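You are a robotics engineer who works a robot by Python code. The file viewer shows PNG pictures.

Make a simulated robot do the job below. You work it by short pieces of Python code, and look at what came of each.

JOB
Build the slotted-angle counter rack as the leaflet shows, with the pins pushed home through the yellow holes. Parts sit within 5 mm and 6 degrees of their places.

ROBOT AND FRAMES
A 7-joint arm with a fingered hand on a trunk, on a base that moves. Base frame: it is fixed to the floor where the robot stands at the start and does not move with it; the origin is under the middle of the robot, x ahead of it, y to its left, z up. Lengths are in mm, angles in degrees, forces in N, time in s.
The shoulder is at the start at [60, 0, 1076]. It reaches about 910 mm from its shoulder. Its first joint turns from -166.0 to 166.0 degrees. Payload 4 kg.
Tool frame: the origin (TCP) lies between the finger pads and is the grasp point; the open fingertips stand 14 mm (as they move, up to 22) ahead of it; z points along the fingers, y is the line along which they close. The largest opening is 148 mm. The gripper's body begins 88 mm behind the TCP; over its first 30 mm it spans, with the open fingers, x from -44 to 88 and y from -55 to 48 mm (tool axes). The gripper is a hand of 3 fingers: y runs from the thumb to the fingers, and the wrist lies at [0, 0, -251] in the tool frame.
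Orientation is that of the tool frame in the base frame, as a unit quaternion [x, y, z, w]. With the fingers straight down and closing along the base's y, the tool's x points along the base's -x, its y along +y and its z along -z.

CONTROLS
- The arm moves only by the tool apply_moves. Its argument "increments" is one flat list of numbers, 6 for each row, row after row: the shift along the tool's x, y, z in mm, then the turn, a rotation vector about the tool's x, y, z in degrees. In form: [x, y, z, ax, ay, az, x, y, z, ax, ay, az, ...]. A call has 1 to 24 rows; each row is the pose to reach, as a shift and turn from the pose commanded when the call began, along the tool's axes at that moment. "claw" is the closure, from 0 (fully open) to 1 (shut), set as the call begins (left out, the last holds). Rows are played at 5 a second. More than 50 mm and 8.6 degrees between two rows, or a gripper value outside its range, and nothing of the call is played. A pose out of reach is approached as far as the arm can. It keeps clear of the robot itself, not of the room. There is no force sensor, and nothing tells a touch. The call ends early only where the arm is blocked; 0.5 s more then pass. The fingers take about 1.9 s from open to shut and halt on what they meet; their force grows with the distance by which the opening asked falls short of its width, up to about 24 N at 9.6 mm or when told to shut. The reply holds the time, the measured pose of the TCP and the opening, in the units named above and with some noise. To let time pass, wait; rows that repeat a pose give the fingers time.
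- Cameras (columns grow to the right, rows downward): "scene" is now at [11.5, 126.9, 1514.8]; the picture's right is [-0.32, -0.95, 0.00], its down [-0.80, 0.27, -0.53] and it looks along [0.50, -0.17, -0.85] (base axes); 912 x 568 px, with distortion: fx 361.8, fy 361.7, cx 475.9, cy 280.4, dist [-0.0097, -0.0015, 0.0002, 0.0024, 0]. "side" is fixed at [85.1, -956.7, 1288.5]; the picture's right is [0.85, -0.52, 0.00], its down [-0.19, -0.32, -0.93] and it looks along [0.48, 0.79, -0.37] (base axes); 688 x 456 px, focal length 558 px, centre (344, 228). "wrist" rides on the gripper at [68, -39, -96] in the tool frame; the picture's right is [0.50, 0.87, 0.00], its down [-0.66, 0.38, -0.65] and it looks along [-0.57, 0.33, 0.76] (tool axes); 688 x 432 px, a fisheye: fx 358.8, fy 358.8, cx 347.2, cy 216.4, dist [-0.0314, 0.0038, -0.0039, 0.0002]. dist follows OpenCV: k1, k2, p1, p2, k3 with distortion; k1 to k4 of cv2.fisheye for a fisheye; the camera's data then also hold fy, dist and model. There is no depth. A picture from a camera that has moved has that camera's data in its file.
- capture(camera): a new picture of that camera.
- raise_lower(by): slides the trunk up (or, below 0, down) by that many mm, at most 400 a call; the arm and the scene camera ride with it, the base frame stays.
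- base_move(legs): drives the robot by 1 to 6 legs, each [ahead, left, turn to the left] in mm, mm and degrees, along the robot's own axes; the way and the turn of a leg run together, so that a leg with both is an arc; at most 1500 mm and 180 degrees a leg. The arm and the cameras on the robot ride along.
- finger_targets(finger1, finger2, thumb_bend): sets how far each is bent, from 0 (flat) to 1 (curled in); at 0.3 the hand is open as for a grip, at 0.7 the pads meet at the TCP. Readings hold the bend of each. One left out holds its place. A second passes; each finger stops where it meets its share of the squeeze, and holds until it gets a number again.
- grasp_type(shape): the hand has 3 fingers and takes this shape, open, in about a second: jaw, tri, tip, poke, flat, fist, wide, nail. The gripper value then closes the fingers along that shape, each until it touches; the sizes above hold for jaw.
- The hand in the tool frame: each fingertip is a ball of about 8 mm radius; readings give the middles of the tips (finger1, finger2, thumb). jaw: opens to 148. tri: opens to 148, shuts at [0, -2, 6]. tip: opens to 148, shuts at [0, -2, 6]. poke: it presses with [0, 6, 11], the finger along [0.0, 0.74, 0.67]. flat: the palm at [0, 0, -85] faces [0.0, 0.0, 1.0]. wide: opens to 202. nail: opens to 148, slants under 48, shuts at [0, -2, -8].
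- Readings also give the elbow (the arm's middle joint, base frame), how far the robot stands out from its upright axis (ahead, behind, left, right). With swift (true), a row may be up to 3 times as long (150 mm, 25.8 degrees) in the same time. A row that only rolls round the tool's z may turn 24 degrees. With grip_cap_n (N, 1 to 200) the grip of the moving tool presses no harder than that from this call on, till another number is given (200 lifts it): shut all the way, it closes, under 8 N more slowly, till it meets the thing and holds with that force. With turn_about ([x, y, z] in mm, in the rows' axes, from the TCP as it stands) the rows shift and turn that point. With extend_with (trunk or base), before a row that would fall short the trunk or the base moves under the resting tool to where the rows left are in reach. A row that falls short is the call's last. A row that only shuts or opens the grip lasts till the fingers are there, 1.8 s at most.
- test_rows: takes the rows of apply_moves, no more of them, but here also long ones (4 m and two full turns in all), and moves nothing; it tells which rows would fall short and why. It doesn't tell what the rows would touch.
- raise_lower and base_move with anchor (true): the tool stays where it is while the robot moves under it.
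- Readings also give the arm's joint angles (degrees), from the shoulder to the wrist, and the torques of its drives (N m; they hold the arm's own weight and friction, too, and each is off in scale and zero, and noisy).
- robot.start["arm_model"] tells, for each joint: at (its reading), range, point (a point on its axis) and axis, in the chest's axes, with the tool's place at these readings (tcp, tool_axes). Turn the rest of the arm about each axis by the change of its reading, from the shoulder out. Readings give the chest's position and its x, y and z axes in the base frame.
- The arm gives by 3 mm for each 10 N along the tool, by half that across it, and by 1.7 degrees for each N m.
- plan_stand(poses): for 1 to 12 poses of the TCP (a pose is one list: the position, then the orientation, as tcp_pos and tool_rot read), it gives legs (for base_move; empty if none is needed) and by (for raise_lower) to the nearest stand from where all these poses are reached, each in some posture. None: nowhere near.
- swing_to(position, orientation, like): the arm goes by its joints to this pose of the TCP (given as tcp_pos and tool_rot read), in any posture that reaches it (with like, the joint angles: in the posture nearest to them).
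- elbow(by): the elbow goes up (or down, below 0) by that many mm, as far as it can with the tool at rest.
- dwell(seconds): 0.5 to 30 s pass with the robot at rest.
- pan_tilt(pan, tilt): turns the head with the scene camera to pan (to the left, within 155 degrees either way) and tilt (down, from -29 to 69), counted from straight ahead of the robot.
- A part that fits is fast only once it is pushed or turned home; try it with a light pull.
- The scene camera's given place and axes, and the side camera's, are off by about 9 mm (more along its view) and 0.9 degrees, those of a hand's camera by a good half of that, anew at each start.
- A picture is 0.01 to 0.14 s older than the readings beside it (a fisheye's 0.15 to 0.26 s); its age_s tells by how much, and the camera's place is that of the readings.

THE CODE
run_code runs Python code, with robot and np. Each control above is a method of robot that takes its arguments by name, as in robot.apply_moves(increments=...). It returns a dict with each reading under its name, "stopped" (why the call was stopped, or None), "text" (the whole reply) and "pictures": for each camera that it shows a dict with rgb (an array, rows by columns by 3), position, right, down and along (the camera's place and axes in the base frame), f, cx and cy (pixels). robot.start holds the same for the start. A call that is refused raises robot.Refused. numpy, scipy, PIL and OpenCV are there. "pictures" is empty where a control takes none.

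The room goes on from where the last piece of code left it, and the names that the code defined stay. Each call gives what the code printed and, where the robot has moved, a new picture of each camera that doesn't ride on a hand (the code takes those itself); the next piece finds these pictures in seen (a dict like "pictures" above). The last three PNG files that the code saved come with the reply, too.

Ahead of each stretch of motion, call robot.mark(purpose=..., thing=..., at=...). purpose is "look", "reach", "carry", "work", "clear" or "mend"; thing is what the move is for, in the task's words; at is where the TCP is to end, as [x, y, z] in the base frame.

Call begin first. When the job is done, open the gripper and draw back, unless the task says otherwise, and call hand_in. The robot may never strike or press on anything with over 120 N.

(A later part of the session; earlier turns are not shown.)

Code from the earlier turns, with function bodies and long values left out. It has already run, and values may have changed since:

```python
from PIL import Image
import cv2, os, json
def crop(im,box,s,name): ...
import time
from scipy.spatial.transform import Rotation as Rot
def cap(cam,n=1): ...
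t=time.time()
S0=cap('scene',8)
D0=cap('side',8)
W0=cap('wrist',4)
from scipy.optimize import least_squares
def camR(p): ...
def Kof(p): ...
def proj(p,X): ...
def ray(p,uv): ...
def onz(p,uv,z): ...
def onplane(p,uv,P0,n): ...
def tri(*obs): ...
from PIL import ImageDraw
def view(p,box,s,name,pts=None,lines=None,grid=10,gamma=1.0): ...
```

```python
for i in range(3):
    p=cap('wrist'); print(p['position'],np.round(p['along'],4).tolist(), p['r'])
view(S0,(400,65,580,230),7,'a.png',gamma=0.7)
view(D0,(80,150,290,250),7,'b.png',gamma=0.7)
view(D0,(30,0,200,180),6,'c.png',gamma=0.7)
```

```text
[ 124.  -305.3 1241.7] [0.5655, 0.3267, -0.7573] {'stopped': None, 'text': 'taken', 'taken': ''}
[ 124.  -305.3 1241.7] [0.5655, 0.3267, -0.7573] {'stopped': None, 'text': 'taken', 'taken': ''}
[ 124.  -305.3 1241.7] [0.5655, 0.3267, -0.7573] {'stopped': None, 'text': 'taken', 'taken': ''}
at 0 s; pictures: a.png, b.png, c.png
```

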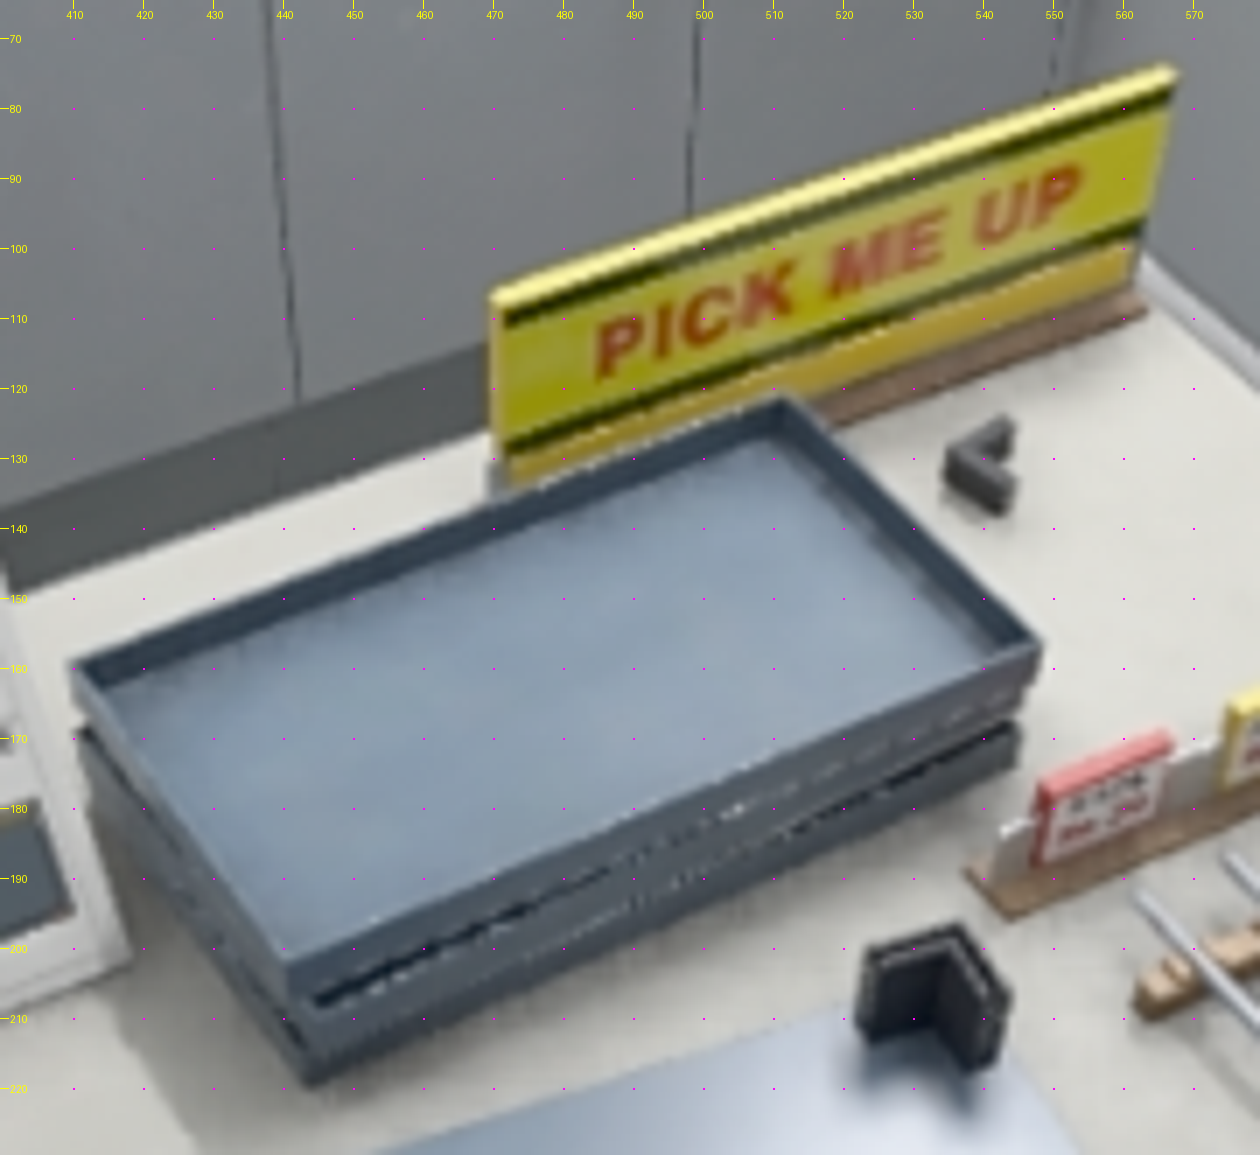

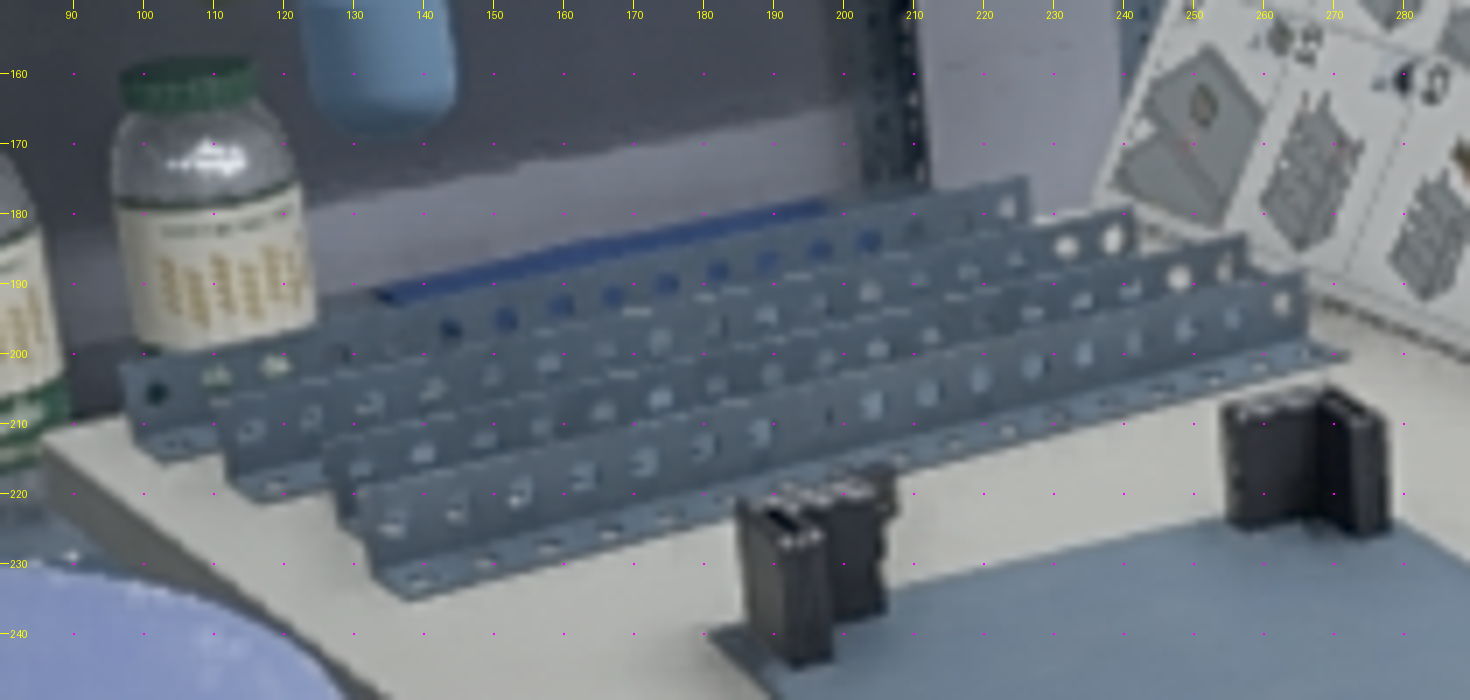

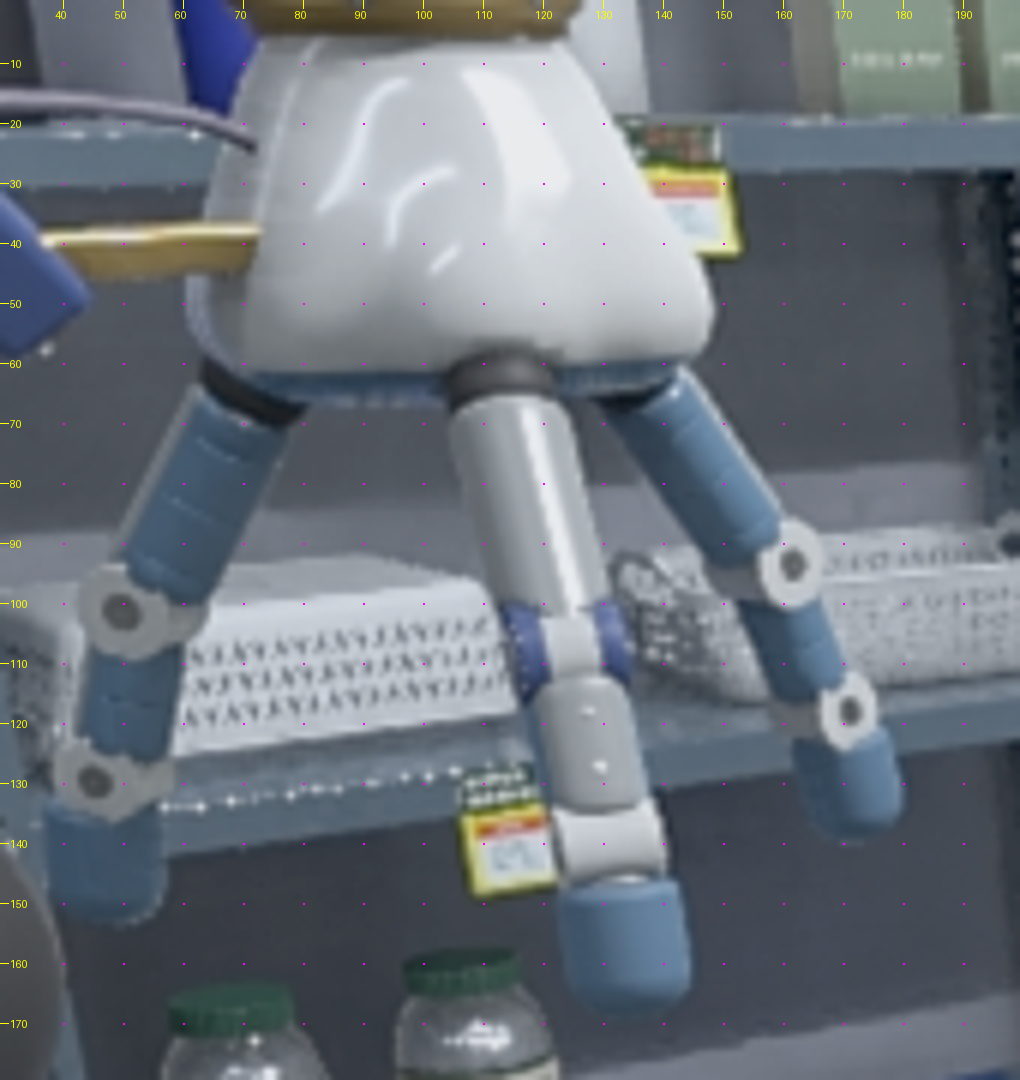

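```python
CAL={'scene':np.zeros(6),'side':np.zeros(6),'wrist':np.zeros(6)}
def kind(p): return 'wrist' if p.get('model')=='fisheye' else ('scene' if 'dist' in p else 'side')
def cor(p,c=None):
    if 'raw' in p: p=p['raw']
    c=CAL[kind(p)] if c is None else c
    R=camR(p); q=dict(p); q['raw']=p; q['position']=p['position']+R@c[:3]
    R2=R@Rot.from_rotvec(np.radians(c[3:6])).as_matrix(); q['right'],q['down'],q['along']=R2.T
    return q
OB={ 'pFL':[(S0,(432.8,319.2)),(D0,(180.5,240.3)),(W0,(496,238))],
'pFR':[(S0,(578.3,266.5)),(D0,(257.5,311.5)),(W0,(299.5,153.5))],
'pBR':[(D0,(364.5,278)),(W0,(253,252.5))],
'sFR':[(S0,(577,254.3)),(D0,(258,284)),(W0,(299.5,183))],
'sFL':[(S0,(432.8,303.5)),(D0,(184.7,221)),(W0,(495.3,259))],
'sBR':[(S0,(536.5,196.5)),(D0,(358,256)),(W0,(256,269))],
'sBL':[(S0,(406.3,236)),(D0,(269,204.3)),(W0,(427,319))],
'tFL':[(S0,(435.3,201.3)),(D0,(312.7,204))],'tFR':[(S0,(548.3,156)),(D0,(430.5,247.5))],
'tBR':[(S0,(511.3,120.7)),(D0,(489,222.5))],'tBL':[(S0,(409.3,159)),(D0,(370.5,187))],
'hL':[(S0,(469.5,106.5)),(D0,(464.5,185.5))],'hR':[(S0,(567.5,74.5)),(D0,(626,227.5))],
'tabFL':[(S0,(292.5,438)),(D0,(85.5,212))],'tabFR':[(S0,(696.5,223.3)),(W0,(82.5,74))],
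'post1n':[(S0,(402.8,362)),(D0,(138,235.3))],'post1f':[(S0,(345.5,241.5)),(D0,(272.5,200))],
}
sh=[(614,247),(627.5,240.3),(640,233.7),(652.8,227),(665.5,220.7),(677.6,214.7)]
dh=[(290.7,328),(308.3,339.3),(326.3,351.8),(346.7,365.2),(369.3,380.5),(393.3,396.3)]
wh=[(227.2,139),(197.8,131.5),(171,124.5),None,None,(96.5,107.5)]
st=[(561.5,192),(574,186),(586,180.5),(598,175.5),(610.5,170),(622,165.5)]
dt=[(390,284.5),(408.5,293),(428,302),(448.5,312.3),(471,323),(495,334.3)]
for i in range(6):
    OB['head%d'%i]=[(S0,sh[i]),(D0,dh[i])]+([(W0,wh[i])] if wh[i] else [])
    OB['tip%d'%i]=[(S0,st[i]),(D0,dt[i])]
FIX=[((191.7,-348.6,1139),D0,(134,158.5),1.5),((121.7,-225.2,1138.7),D0,(47,144),1.5),((263.6,-225.2,1138.7),D0,(171,131),1.5),((263.6,-225.2,1138.7),S0,(647,210),2)]
PRI={'scene':np.array([4,4,8,.5,.5,.5]),'side':np.array([4,4,8,.5,.5,.5]),'wrist':np.array([2.5,2.5,4,.3,.3,.3])}
def BA(OB,FIX,extra=None,sig=0.5):
    names=list(OB); X0=np.array([tri(*[(cor(p),uv) for p,uv in OB[n]])[0] for n in names]); ks=list(CAL)
    def f(v):
        C={k:v[6*i:6*i+6] for i,k in enumerate(ks)}; X=v[18:].reshape(-1,3); res=[C[k]/PRI[k] for k in ks]; cache={}
        def cc(p):
            if id(p) not in cache: cache[id(p)]=cor(p,C[kind(p)])
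            return cache[id(p)]
        for n,x in zip(names,X):
            for p,uv in OB[n]: res.append((proj(cc(p),x)[0]-uv)/sig)
        for x,p,uv,s in FIX: res.append((proj(cc(p),x)[0]-uv)/s)
        if extra: res.append(np.array(extra(dict(zip(names,X)))))
        return np.concatenate(res)
    r=least_squares(f,np.r_[np.concatenate([CAL[k] for k in ks]),X0.ravel()],loss='soft_l1')
    for i,k in enumerate(ks): CAL[k]=r.x[6*i:6*i+6]
    sd=np.sqrt(np.diag(np.linalg.inv(r.jac.T@r.jac)))
    print('rms',np.sqrt(np.mean(r.fun**2))); 
    for i,k in enumerate(ks): print(k,np.round(CAL[k],2).tolist(),np.round(sd[6*i:6*i+6],2).tolist())
    return dict(zip(names,r.x[18:].reshape(-1,3)))
def ex(X):
    e=[]
    for g in [['pFL','pFR','pBR'],['sFR','sFL','sBR','sBL'],['tFL','tFR','tBR','tBL'],['hL','hR'],['tabFL','tabFR'],['head%d'%i for i in range(6)]+['tip%d'%i for i in range(6)]]:
        z=np.array([X[n][2] for n in g]); e+=list((z-z.mean())/0.5)
    return e
X=BA(OB,FIX,ex)
for n in X: print(n,X[n])
```

```text
rms 0.6547253543911933
scene [2.73, 0.33, -7.33, -0.04, 0.5, 0.27] [3.8, 2.57, 5.01, 0.19, 0.24, 0.2]
side [-2.04, -0.07, 4.89, 0.06, -0.27, -0.09] [3.16, 1.87, 6.22, 0.14, 0.22, 0.15]
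wrist [-1.1, 0.72, -3.17, -0.31, 0.04, 0.1] [2.09, 1.97, 2.42, 0.23, 0.21, 0.19]
pFL [338.1 100.3 852. ]
pFR [ 358.5 -241.6  851.9]
pBR [ 563.6 -230.3  852. ]
sFR [ 367.7 -231.5  892.7]
sFL [349.5  93.1 892.7]
sBR [ 553.8 -221.4  892.2]
sBL [534.1 102.3 892.4]
tFL [595.   16.7 912.2]
tFR [ 652.4 -294.1  912.5]
tBR [ 818.9 -260.9  912.5]
tBL [754.7  40.1 912.5]
hL [ 853.4 -152.7  953.8]
hR [ 912.1 -468.4  954. ]
tabFL [200.8 391.3 847.7]
tabFR [ 380.3 -576.7  847.6]
post1n [271.8 179.  849.1]
post1f [601.6 240.  849.7]
head0 [ 371.5 -334.   868.1]
tip0 [ 566.9 -299.1  868.2]
head1 [ 378.7 -373.1  868.3]
tip1 [ 575.  -338.1  868.3]
head2 [ 385.4 -410.8  868.2]
tip2 [ 582.9 -376.5  868.3]
head3 [ 392.9 -450.1  868.3]
tip3 [ 589.6 -415.7  868.1]
head4 [ 400.1 -490.3  868.2]
tip4 [ 596.6 -455.9  868.3]
head5 [ 407.5 -529.3  868.2]
tip5 [ 604.  -495.1  868.3]
at 0 s; pictures: none, as the robot has not moved
```

```python
S=cor(S0); D=cor(D0)
ph=[((342,245.7),(394.8,360.3)),((319.8,251.7),(369.2,367.8)),((296.8,265.5),(341.5,389.2)),((271,279.7),(312.3,409.5))]
for a,b in ph:
    A,B=onz(S,[a,b],850.5); print(A,B,np.linalg.norm(A-B),np.degrees(np.arctan2(*(A-B)[1::-1])),(A+B)/2)
print('leaf TL',tri((S,(160,133)),(D,(276.5,77)))); print('leaf TR',tri((S,(374,70.5)),(D,(385.5,93))))
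print('leaf bottom',onz(S,[(249,269.5),(418,202)],850))
print('caps',onz(S,[(397,306),(537,131)],862))
def Rz(a): return Rot.from_euler('z',a,degrees=True).as_matrix()
def Ry(a): return Rot.from_euler('y',a,degrees=True).as_matrix()
def Rx(a): return Rot.from_euler('x',a,degrees=True).as_matrix()
def axes(z,x):
    z=np.array(z,float); z/=np.linalg.norm(z); x=np.array(x,float); x=x-z*(x@z); x/=np.linalg.norm(x); return np.stack([x,np.cross(z,x),z],1)
def ang(A,B): return np.degrees(Rot.from_matrix(A.T@B).magnitude())
def quat(R): return Rot.from_matrix(R).as_quat().tolist()
R0=Rot.from_quat(robot.start['tool_rot']).as_matrix(); print(np.round(R0,4).tolist())
am=robot.start['arm_model']
Rm=np.array(am['tool_axes']).T; U,s_,Vt=np.linalg.svd(Rm); Rm=U@Vt
WR=Rm.T@camR(W0); print(np.round(WR,4).tolist(), Rm.T@(W0['position']-(np.array(am['tcp'])+[0,0,1076])))
def rows_of(poses,start):
    p0,R0=start; out=[]
    for p,R in poses: out+=list(R0.T@(np.array(p)-p0))+list(np.degrees(Rot.from_matrix(R0.T@R).as_rotvec()))
    return [float(round(v,3)) for v in out]
CMD=(np.array([192.2,-266.0,1145.0]),Rm)
r=robot.test_rows(increments=rows_of([((450,200,1050),axes((0.4,0.1,-0.9),(-1,0,0)))],CMD)); print(r)
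```

```text
[589.9 249.4 850.5] [279.1 192.6 850.5] 315.92779584831834 10.356953415648412 [434.5 221.  850.5]
[589.2 300.3 850.5] [280.4 241.9 850.5] 314.2620151431526 10.715703284523054 [434.8 271.1 850.5]
[567.  353.7 850.5] [256.8 297.7 850.5] 315.2259273188677 10.233272426031023 [411.9 325.7 850.5]
[546.8 410.5 850.5] [237.3 352.6 850.5] 314.8306385549835 10.597834621714405 [392.1 381.6 850.5]
leaf TL (array([ 736.6,  482.5, 1108.7]), [array([-0.3, -0.8]), array([-0.3,  0.4])])
leaf TR (array([ 811.2,   73. , 1109.9]), [array([-0.1, -0.5]), array([-0.2,  0.4])])
leaf bottom [[591.3 456.5 850. ]
 [667.2  48.  850. ]]
caps [[ 386.6  162.1  862. ]
 [ 816.2 -345.   862. ]]
[[-1.0, -0.002, 0.0], [-0.002, 1.0, 0.0], [-0.0, 0.0, -1.0]]
[[0.5014, -0.6548, -0.5655], [0.8652, 0.3802, 0.3269], [0.001, -0.6531, 0.7572]] [ 68.2 -39.3 -96.7]
{'stopped': None, 'text': 'every row is in reach\nfingertips at the last pose, as now bent (base frame): [[387.0, 245.0, 1020.0], [517.0, 238.0, 1077.0], [452.0, 119.0, 1035.0]]', 'every row is in reach': '', 'fingertips at the last pose, as now bent (base frame)': [[387.0, 245.0, 1020.0], [517.0, 238.0, 1077.0], [452.0, 119.0, 1035.0]], 'pictures': {}}
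at 0 s; pictures: scene, side
```

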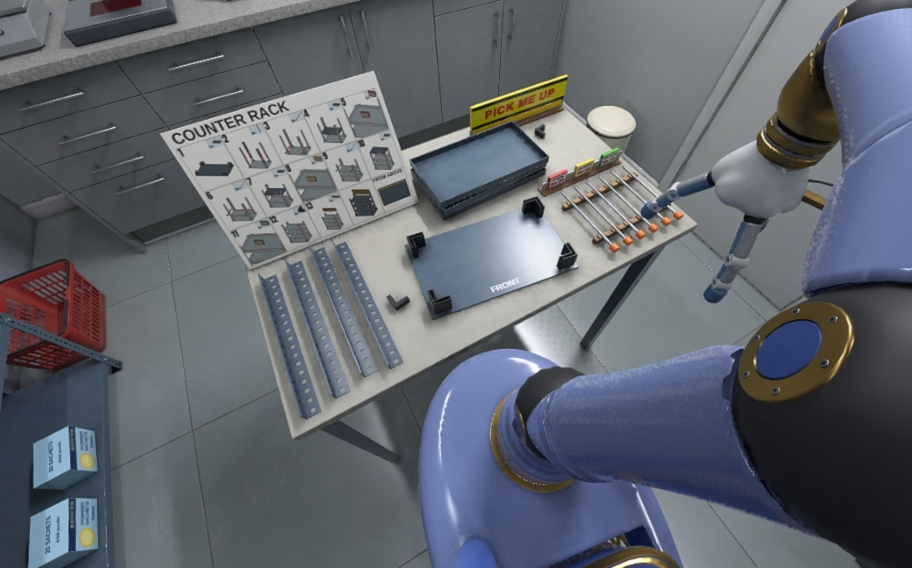

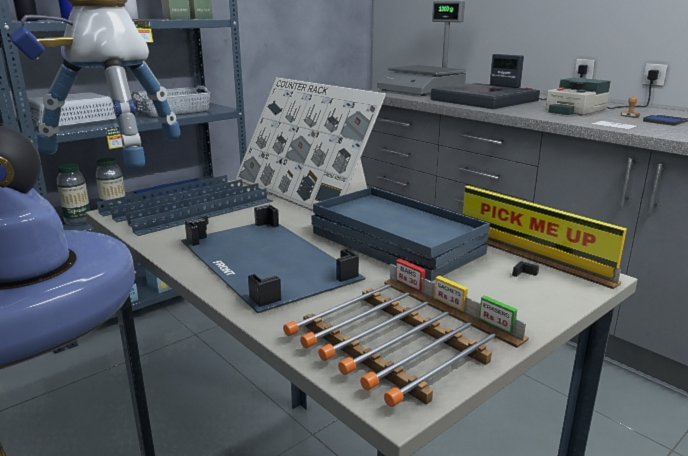

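```python
from scipy.spatial.transform import Slerp
s_,c_=0.6531,0.75727
WR=np.array([[0.5,0.866025,0],[-0.866025*c_,0.5*c_,-s_],[-0.866025*s_,0.5*s_,c_]]).T
U,_,Vt=np.linalg.svd(WR); WR=U@Vt
WP=np.array([68.1,-39.3,-96.3])
def tcp_of(w):
    w=w.get('raw',w); R=camR(w)@WR.T; return w['position']-R@WP,R
def tool_for_cam(pos,along,down):
    a=np.array(along,float); a/=np.linalg.norm(a); d=np.array(down,float); d-=a*(a@d); d/=np.linalg.norm(d)
    R=np.stack([np.cross(d,a),d,a],1)@WR.T; return np.array(pos)-R@WP,R
def slerp(A,B,t): return A@Rot.from_rotvec(t*Rot.from_matrix(A.T@B).as_rotvec()).as_matrix()
def lerp(a,b,t): return (a[0]+(b[0]-a[0])*t, slerp(a[1],b[1],t))
def plan(wps,start=None,step=40,astep=7.5,blend=40,ease=True):
    W=[start or CMD]+[(np.array(w[0],float),w[1]) for w in wps]
    bl=[0]+[(w[2] if len(w)>2 else blend) for w in wps]; bl[-1]=0
    L=[max(np.linalg.norm(W[i+1][0]-W[i][0]),ang(W[i][1],W[i+1][1])*2,1e-6) for i in range(len(W)-1)]
    dense=[W[0]]
    for i in range(len(L)):
        t0=min(bl[i]/L[i],.5); t1=1-min(bl[i+1]/L[i],.5)
        for t in np.linspace(t0,t1,40)[1:]: dense.append(lerp(W[i],W[i+1],t))
        if i+1<len(L) and bl[i+1]>0:
            a=dense[-1]; c=lerp(W[i+1],W[i+2],min(bl[i+1]/L[i+1],.5))
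            for t in np.linspace(0,1,20)[1:]: dense.append(lerp(lerp(a,W[i+1],t),lerp(W[i+1],c,t),t))
    s=np.r_[0,np.cumsum([max(np.linalg.norm(b[0]-a[0])/step,ang(a[1],b[1])/astep,1e-9) for a,b in zip(dense,dense[1:])])]
    T=s[-1]
    if ease and T>1.5:
        n=max(0,int(np.ceil(T-1.4))); w=np.array([.5]+[1]*n+[.6,.3])
    else: w=np.ones(max(1,int(np.ceil(T))))
    ss=np.cumsum(w)/w.sum()*T; out=[]
    for x in ss:
        j=min(np.searchsorted(s,x),len(s)-1); j=max(j,1); out.append(lerp(dense[j-1],dense[j],min(1,(x-s[j-1])/(s[j]-s[j-1]))))
    out[-1]=W[-1]; return out
LAST=None; LOG=[]
def show(r):
    p=np.array(r['tcp_pos']); R=Rot.from_quat(r['tool_rot']).as_matrix()
    print('t',r['clock'],'stopped',r['stopped'],'tcp',p,'err',p-CMD[0],'rot err',np.degrees(Rot.from_matrix(R@CMD[1].T).as_rotvec()),'w',r['gripper_width'],'\n  q',r['joint angles'],'tq',r['joint torques'],'\n  tips',r['fingertips'],'elbow',r['elbow'],'chest',r['chest position'])
def play(poses,claw=None,quiet=False,**kw):
    global CMD,LAST
    n=len(poses); k=int(np.ceil(n/24)); sz=int(np.ceil(n/k))
    for i in range(0,n,sz):
        ch=poses[i:i+sz]; a=dict(increments=rows_of(ch,CMD),**kw)
        if claw is not None and i==0: a['claw']=float(claw)
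        r=robot.apply_moves(**a); LAST=r; CMD=ch[-1]; LOG.append((CMD,{k:v for k,v in r.items() if k!='pictures'}))
        if r['stopped']:
            print('STOPPED',r['text']); CMD=(np.array(r['tcp_pos']),Rot.from_quat(r['tool_rot']).as_matrix()); break
    if not quiet: show(r)
    return r
def go(wps,claw=None,step=40,astep=7.5,blend=40,ease=True,hold=0,**kw):
    P=plan(wps,step=step,astep=astep,blend=blend,ease=ease); P=P+[P[-1]]*hold
    return play(P,claw,**kw)
def test(wps,start=None):
    P=plan(wps,step=50,astep=12,ease=False)
    if len(P)>24: P=[P[int(i)] for i in np.linspace(0,len(P)-1,24)]
    print(robot.test_rows(increments=rows_of(P,CMD))['text'])
def mark(purpose,thing,at): robot.mark(purpose=purpose,thing=thing,at=[float(v) for v in at])
def big(p,name,s=2,gamma=0.85,**k): view(p,(0,0,p['rgb'].shape[1],p['rgb'].shape[0]),s,name,grid=50,gamma=gamma,**k)
Rdown=axes((0,0,-1),(-1,0,0))
mark('look','base plate sockets',(330,-190,990))
r=go([((330,-190,990),Rdown)])
print(r['text']); print(r['pictures'].keys())
W1=cap('wrist',3); print(tcp_of(W1)[0]); big(W1,'a.png')
```

```text
t 2.1 stopped None tcp [ 330.4 -190.1  989.5] err [ 0.4 -0.1 -0.5] rot err [0.  0.  0.1] w 148.2 
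  q [-2.6, 3.7, -38.9, 125.1, 2.9, 52.1, -128.0] tq [-0.13, -6.05, -0.93, -5.67, -0.12, -0.03, -0.07] 
  tips [[70.6, 41.2, 6.1], [-71.3, 41.3, 6.0], [0.6, -82.1, 5.7]] elbow [108.7, -21.7, 1408.6] chest [-0.5, -1.9, 1076.2]
clock: 2.1
tcp_pos: [330.4, -190.1, 989.5]
tool_rot: [-0.001, 1.0, 0.0, 0.0]
gripper_width: 148.2
shape: jaw
bend: [0.3, 0.3, 0.3]
fingertips: [[70.6, 41.2, 6.1], [-71.3, 41.3, 6.0], [0.6, -82.1, 5.7]]
joint angles: [-2.6, 3.7, -38.9, 125.1, 2.9, 52.1, -128.0]
joint torques: [-0.13, -6.05, -0.93, -5.67, -0.12, -0.03, -0.07]
elbow: [108.7, -21.7, 1408.6]
joints allow a turn about the tool's z of: [360.0, -40.0]
trunk travel left (down, up): [-511.0, 79.0]
robot x, y, heading: [-0.8, 1.8, -0.2]
stands out: [413.0, 285.0, 318.0, 281.0]
chest position: [-0.5, -1.9, 1076.2]
chest axes: [[1.0, 0.0, 0.0001], [0.0, 1.0, 0.0], [-0.0001, 0.0, 1.0]]
head pan, tilt: [-18.6, 58.1]
dict_keys([])
[ 329.8 -191.4  989.3]
at 2 s; pictures: scene, side, a.png
```

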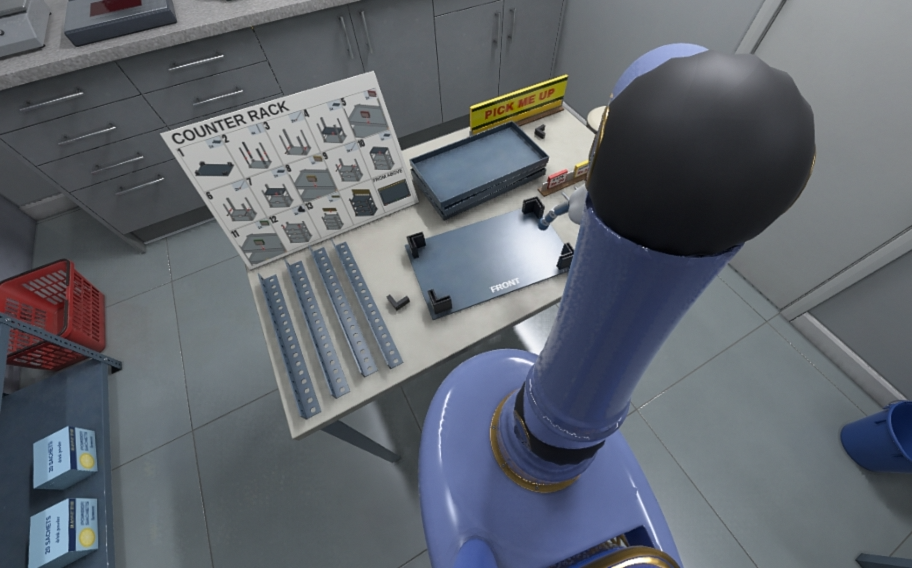

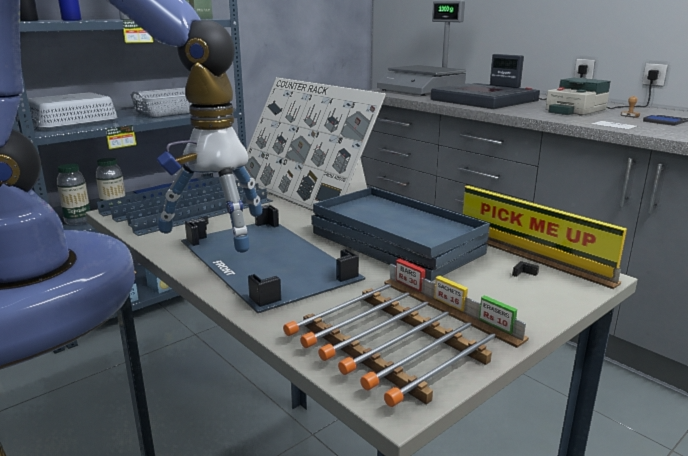

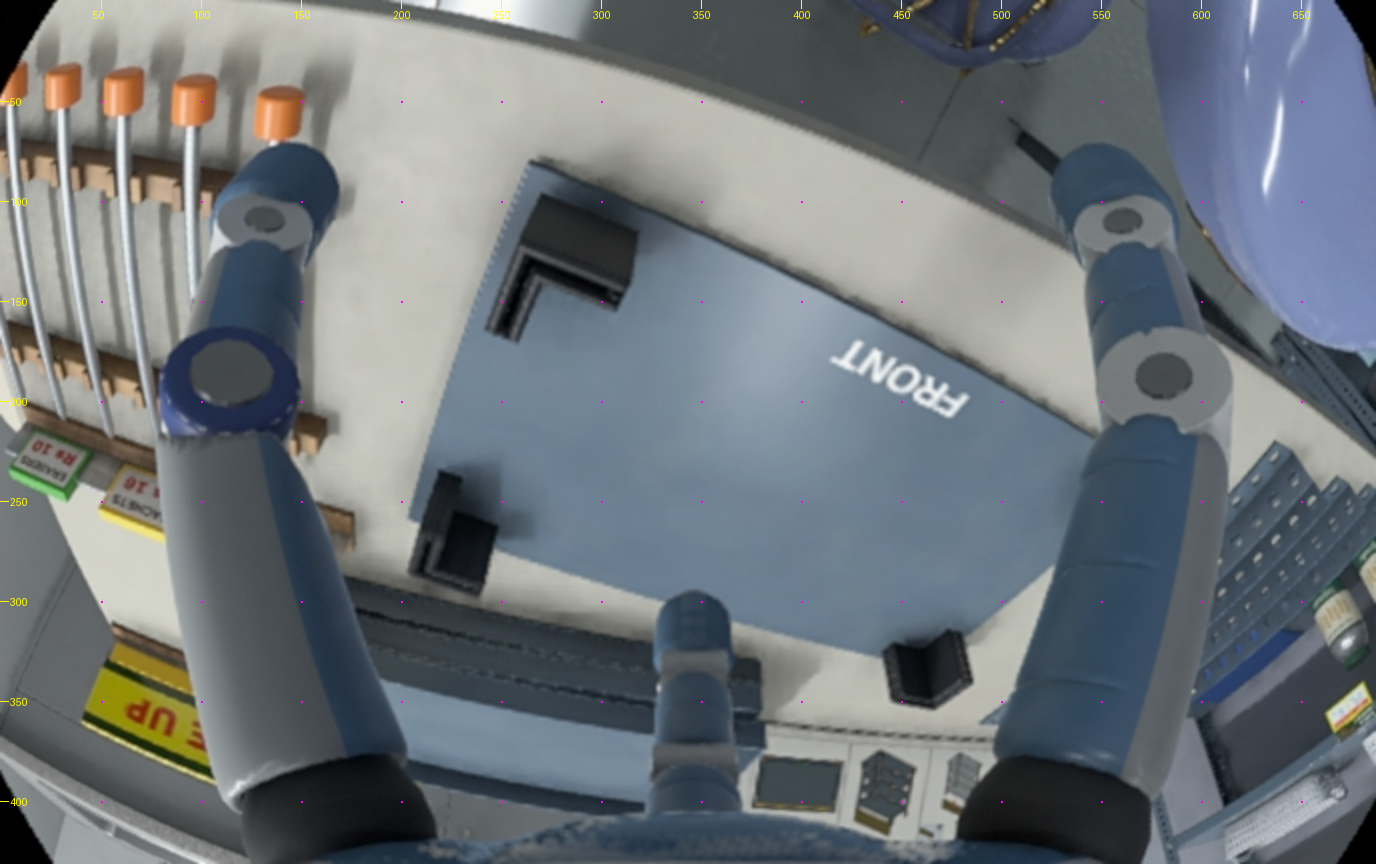

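```python
mark('look','base plate sockets',(385,40,995))
r=go([((385,40,995),Rz(10)@Rdown)])
W2=cap('wrist',3); print(tcp_of(W2)[0]); big(W2,'a.png')
lf_u=np.array([np.cos(np.radians(10.5)),np.sin(np.radians(10.5)),0]); lf_up=lf_u*0.492+np.array([0,0,0.87]); lf_n=-lf_u*0.87+np.array([0,0,0.492])
tgt=np.array([629,252,850])+lf_up*125+np.array([0.18,-0.98,0])*30
pl=tool_for_cam(tgt+lf_n*250,-lf_n,lf_up); print(pl[0],np.round(pl[1],2).tolist()); test([pl])
view(W1,(225,75,335,185),10,'b.png',gamma=0.55)
```

```text
t 4.1 stopped None tcp [383.3  41.1 993.4] err [-1.7  1.1 -1.6] rot err [ 0.1  0.  -0.2] w 148.2 
  q [-23.0, 2.0, -16.3, 125.2, 0.8, 52.9, -93.5] tq [0.07, -6.83, -0.72, -5.83, 0.02, 0.02, -0.03] 
  tips [[70.6, 41.2, 6.1], [-71.3, 41.3, 6.0], [0.6, -82.1, 5.7]] elbow [107.2, 9.8, 1410.7] chest [-0.3, -1.8, 1076.2]
[385.4  40.9 993.9]
[ 585.8  213.6 1017.7] [[-0.89, 0.3, 0.33], [0.34, 0.94, 0.06], [-0.29, 0.17, -0.94]]
every row is in reach
fingertips at the last pose, as now bent (base frame): [[537.0, 277.0, 998.0], [664.0, 228.0, 1040.0], [563.0, 137.0, 998.0]]
at 4 s; pictures: scene, side, a.png, b.png
```

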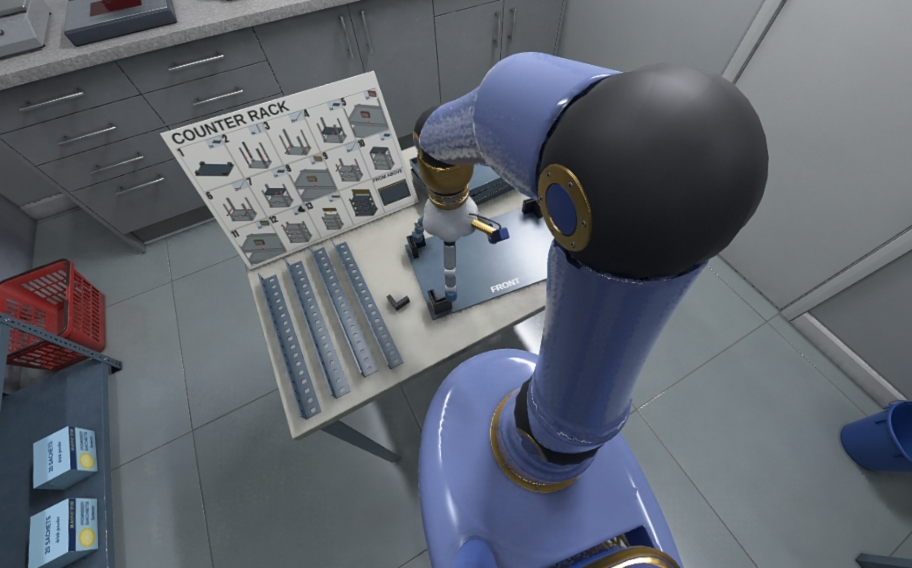

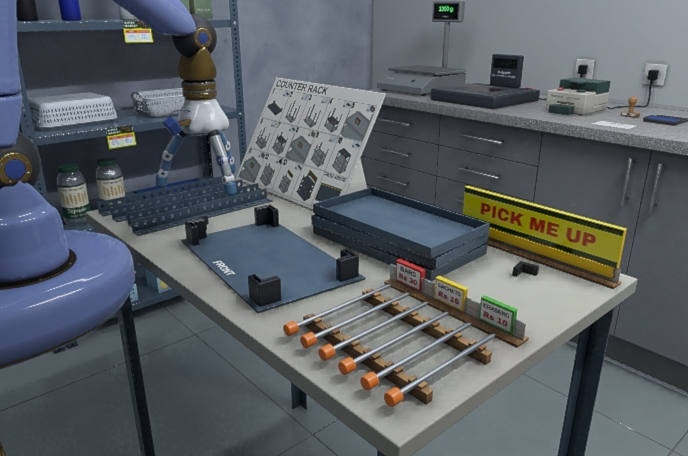

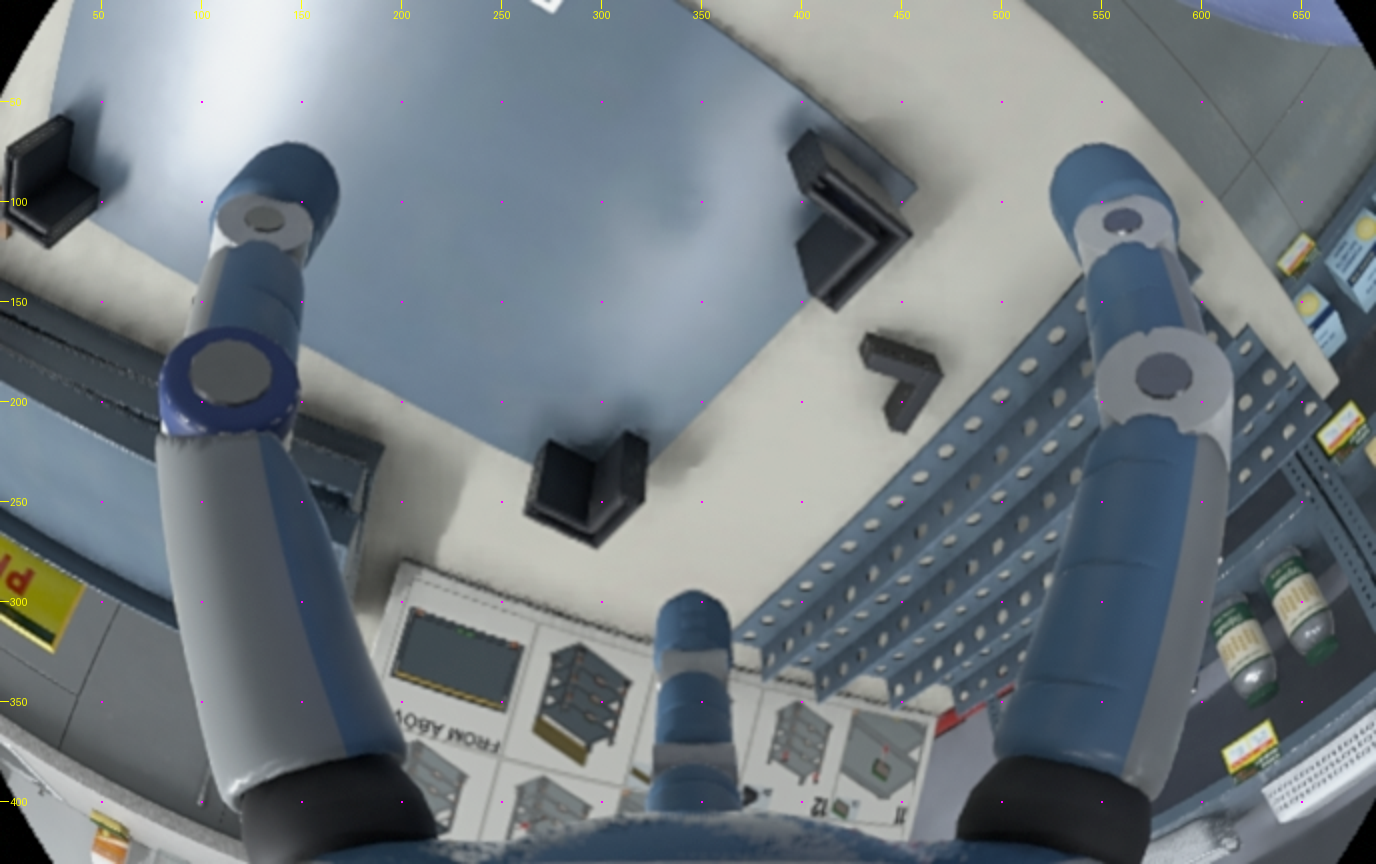

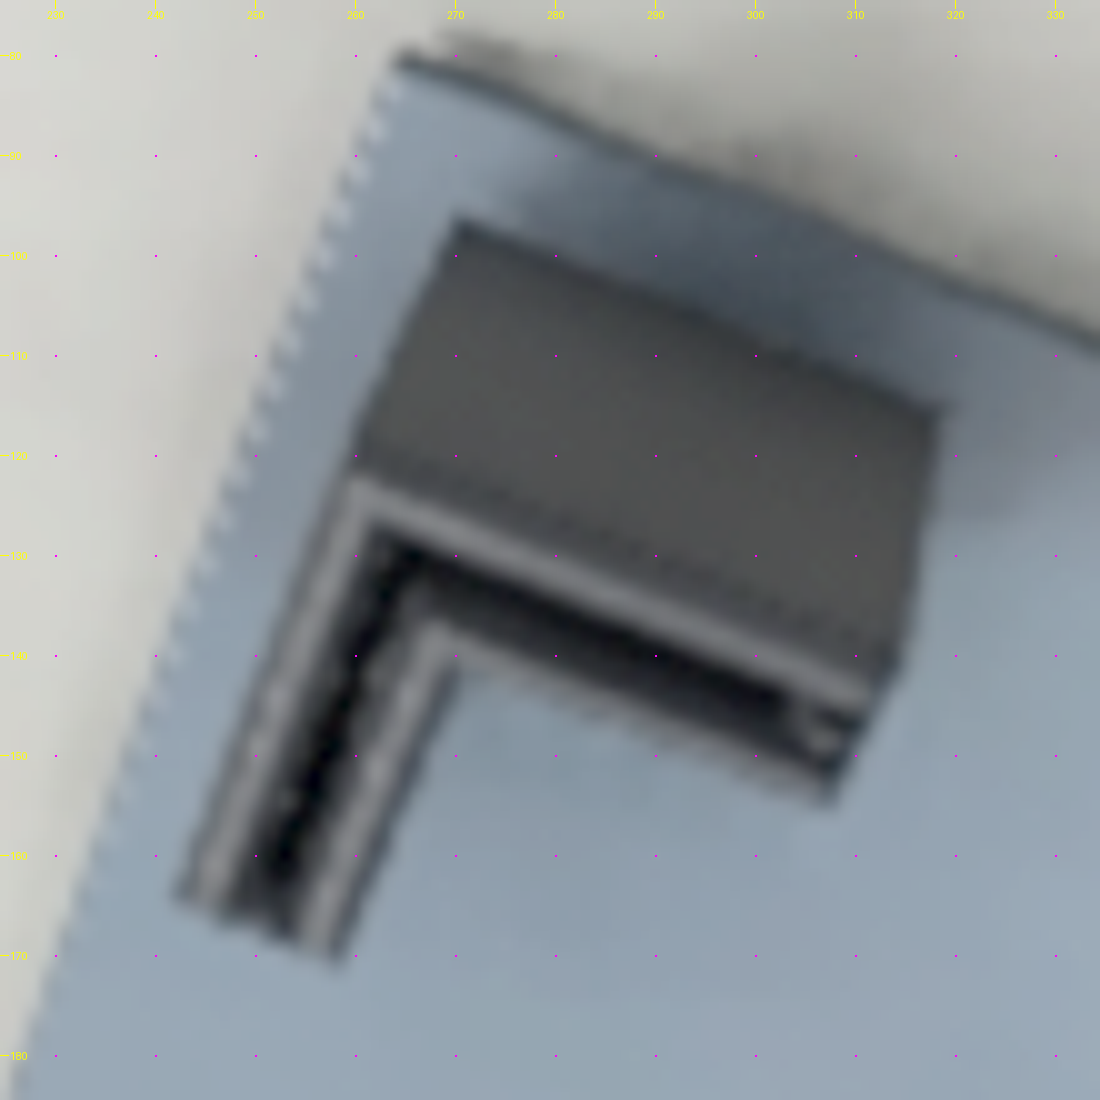

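```python
mark('look','leaflet',pl[0])
r=go([pl])
W3=cap('wrist',6); print(tcp_of(W3)[0])
Image.fromarray(W3['rgb'][::-1,::-1]).resize((1376,864),Image.LANCZOS).save('a.png')
def rectify(p,O,ex,ey,w,h,res):
    gx,gy=np.meshgrid(np.arange(0,w,res),np.arange(0,h,res)); Pt=O+gx[...,None]*ex+gy[...,None]*ey
    uv=proj(p,Pt.reshape(-1,3)).reshape(*gx.shape,2).astype(np.float32)
    return cv2.remap(p['rgb'],uv[...,0],uv[...,1],cv2.INTER_CUBIC)
lf_r=np.array([0.182,-0.983,0]); O=np.array([738,482,1109.])
im=rectify(cor(W3),O+lf_r*130-lf_up*110,lf_r,-lf_up,300,200,0.2); Image.fromarray(im).save('b.png')
im=rectify(cor(W3),O-lf_r*10-lf_up*20,lf_r,-lf_up,440,290,0.3); Image.fromarray(im).save('c.png')
```

```text
t 6.4 stopped None tcp [ 585.2  214.8 1018.5] err [-0.6  1.2  0.8] rot err [0.1 0.2 0. ] w 148.2 
  q [-36.6, 26.5, -16.9, 90.4, 5.0, 45.0, -50.8] tq [-0.32, -13.96, -1.52, -6.65, -0.1, -0.34, -0.06] 
  tips [[70.6, 41.2, 6.1], [-71.3, 41.3, 6.0], [0.6, -82.1, 5.7]] elbow [209.9, 100.2, 1361.9] chest [-0.5, -1.9, 1076.7]
[ 586.   214.4 1018.5]
at 6 s; pictures: scene, side, a.png, b.png, c.png
```

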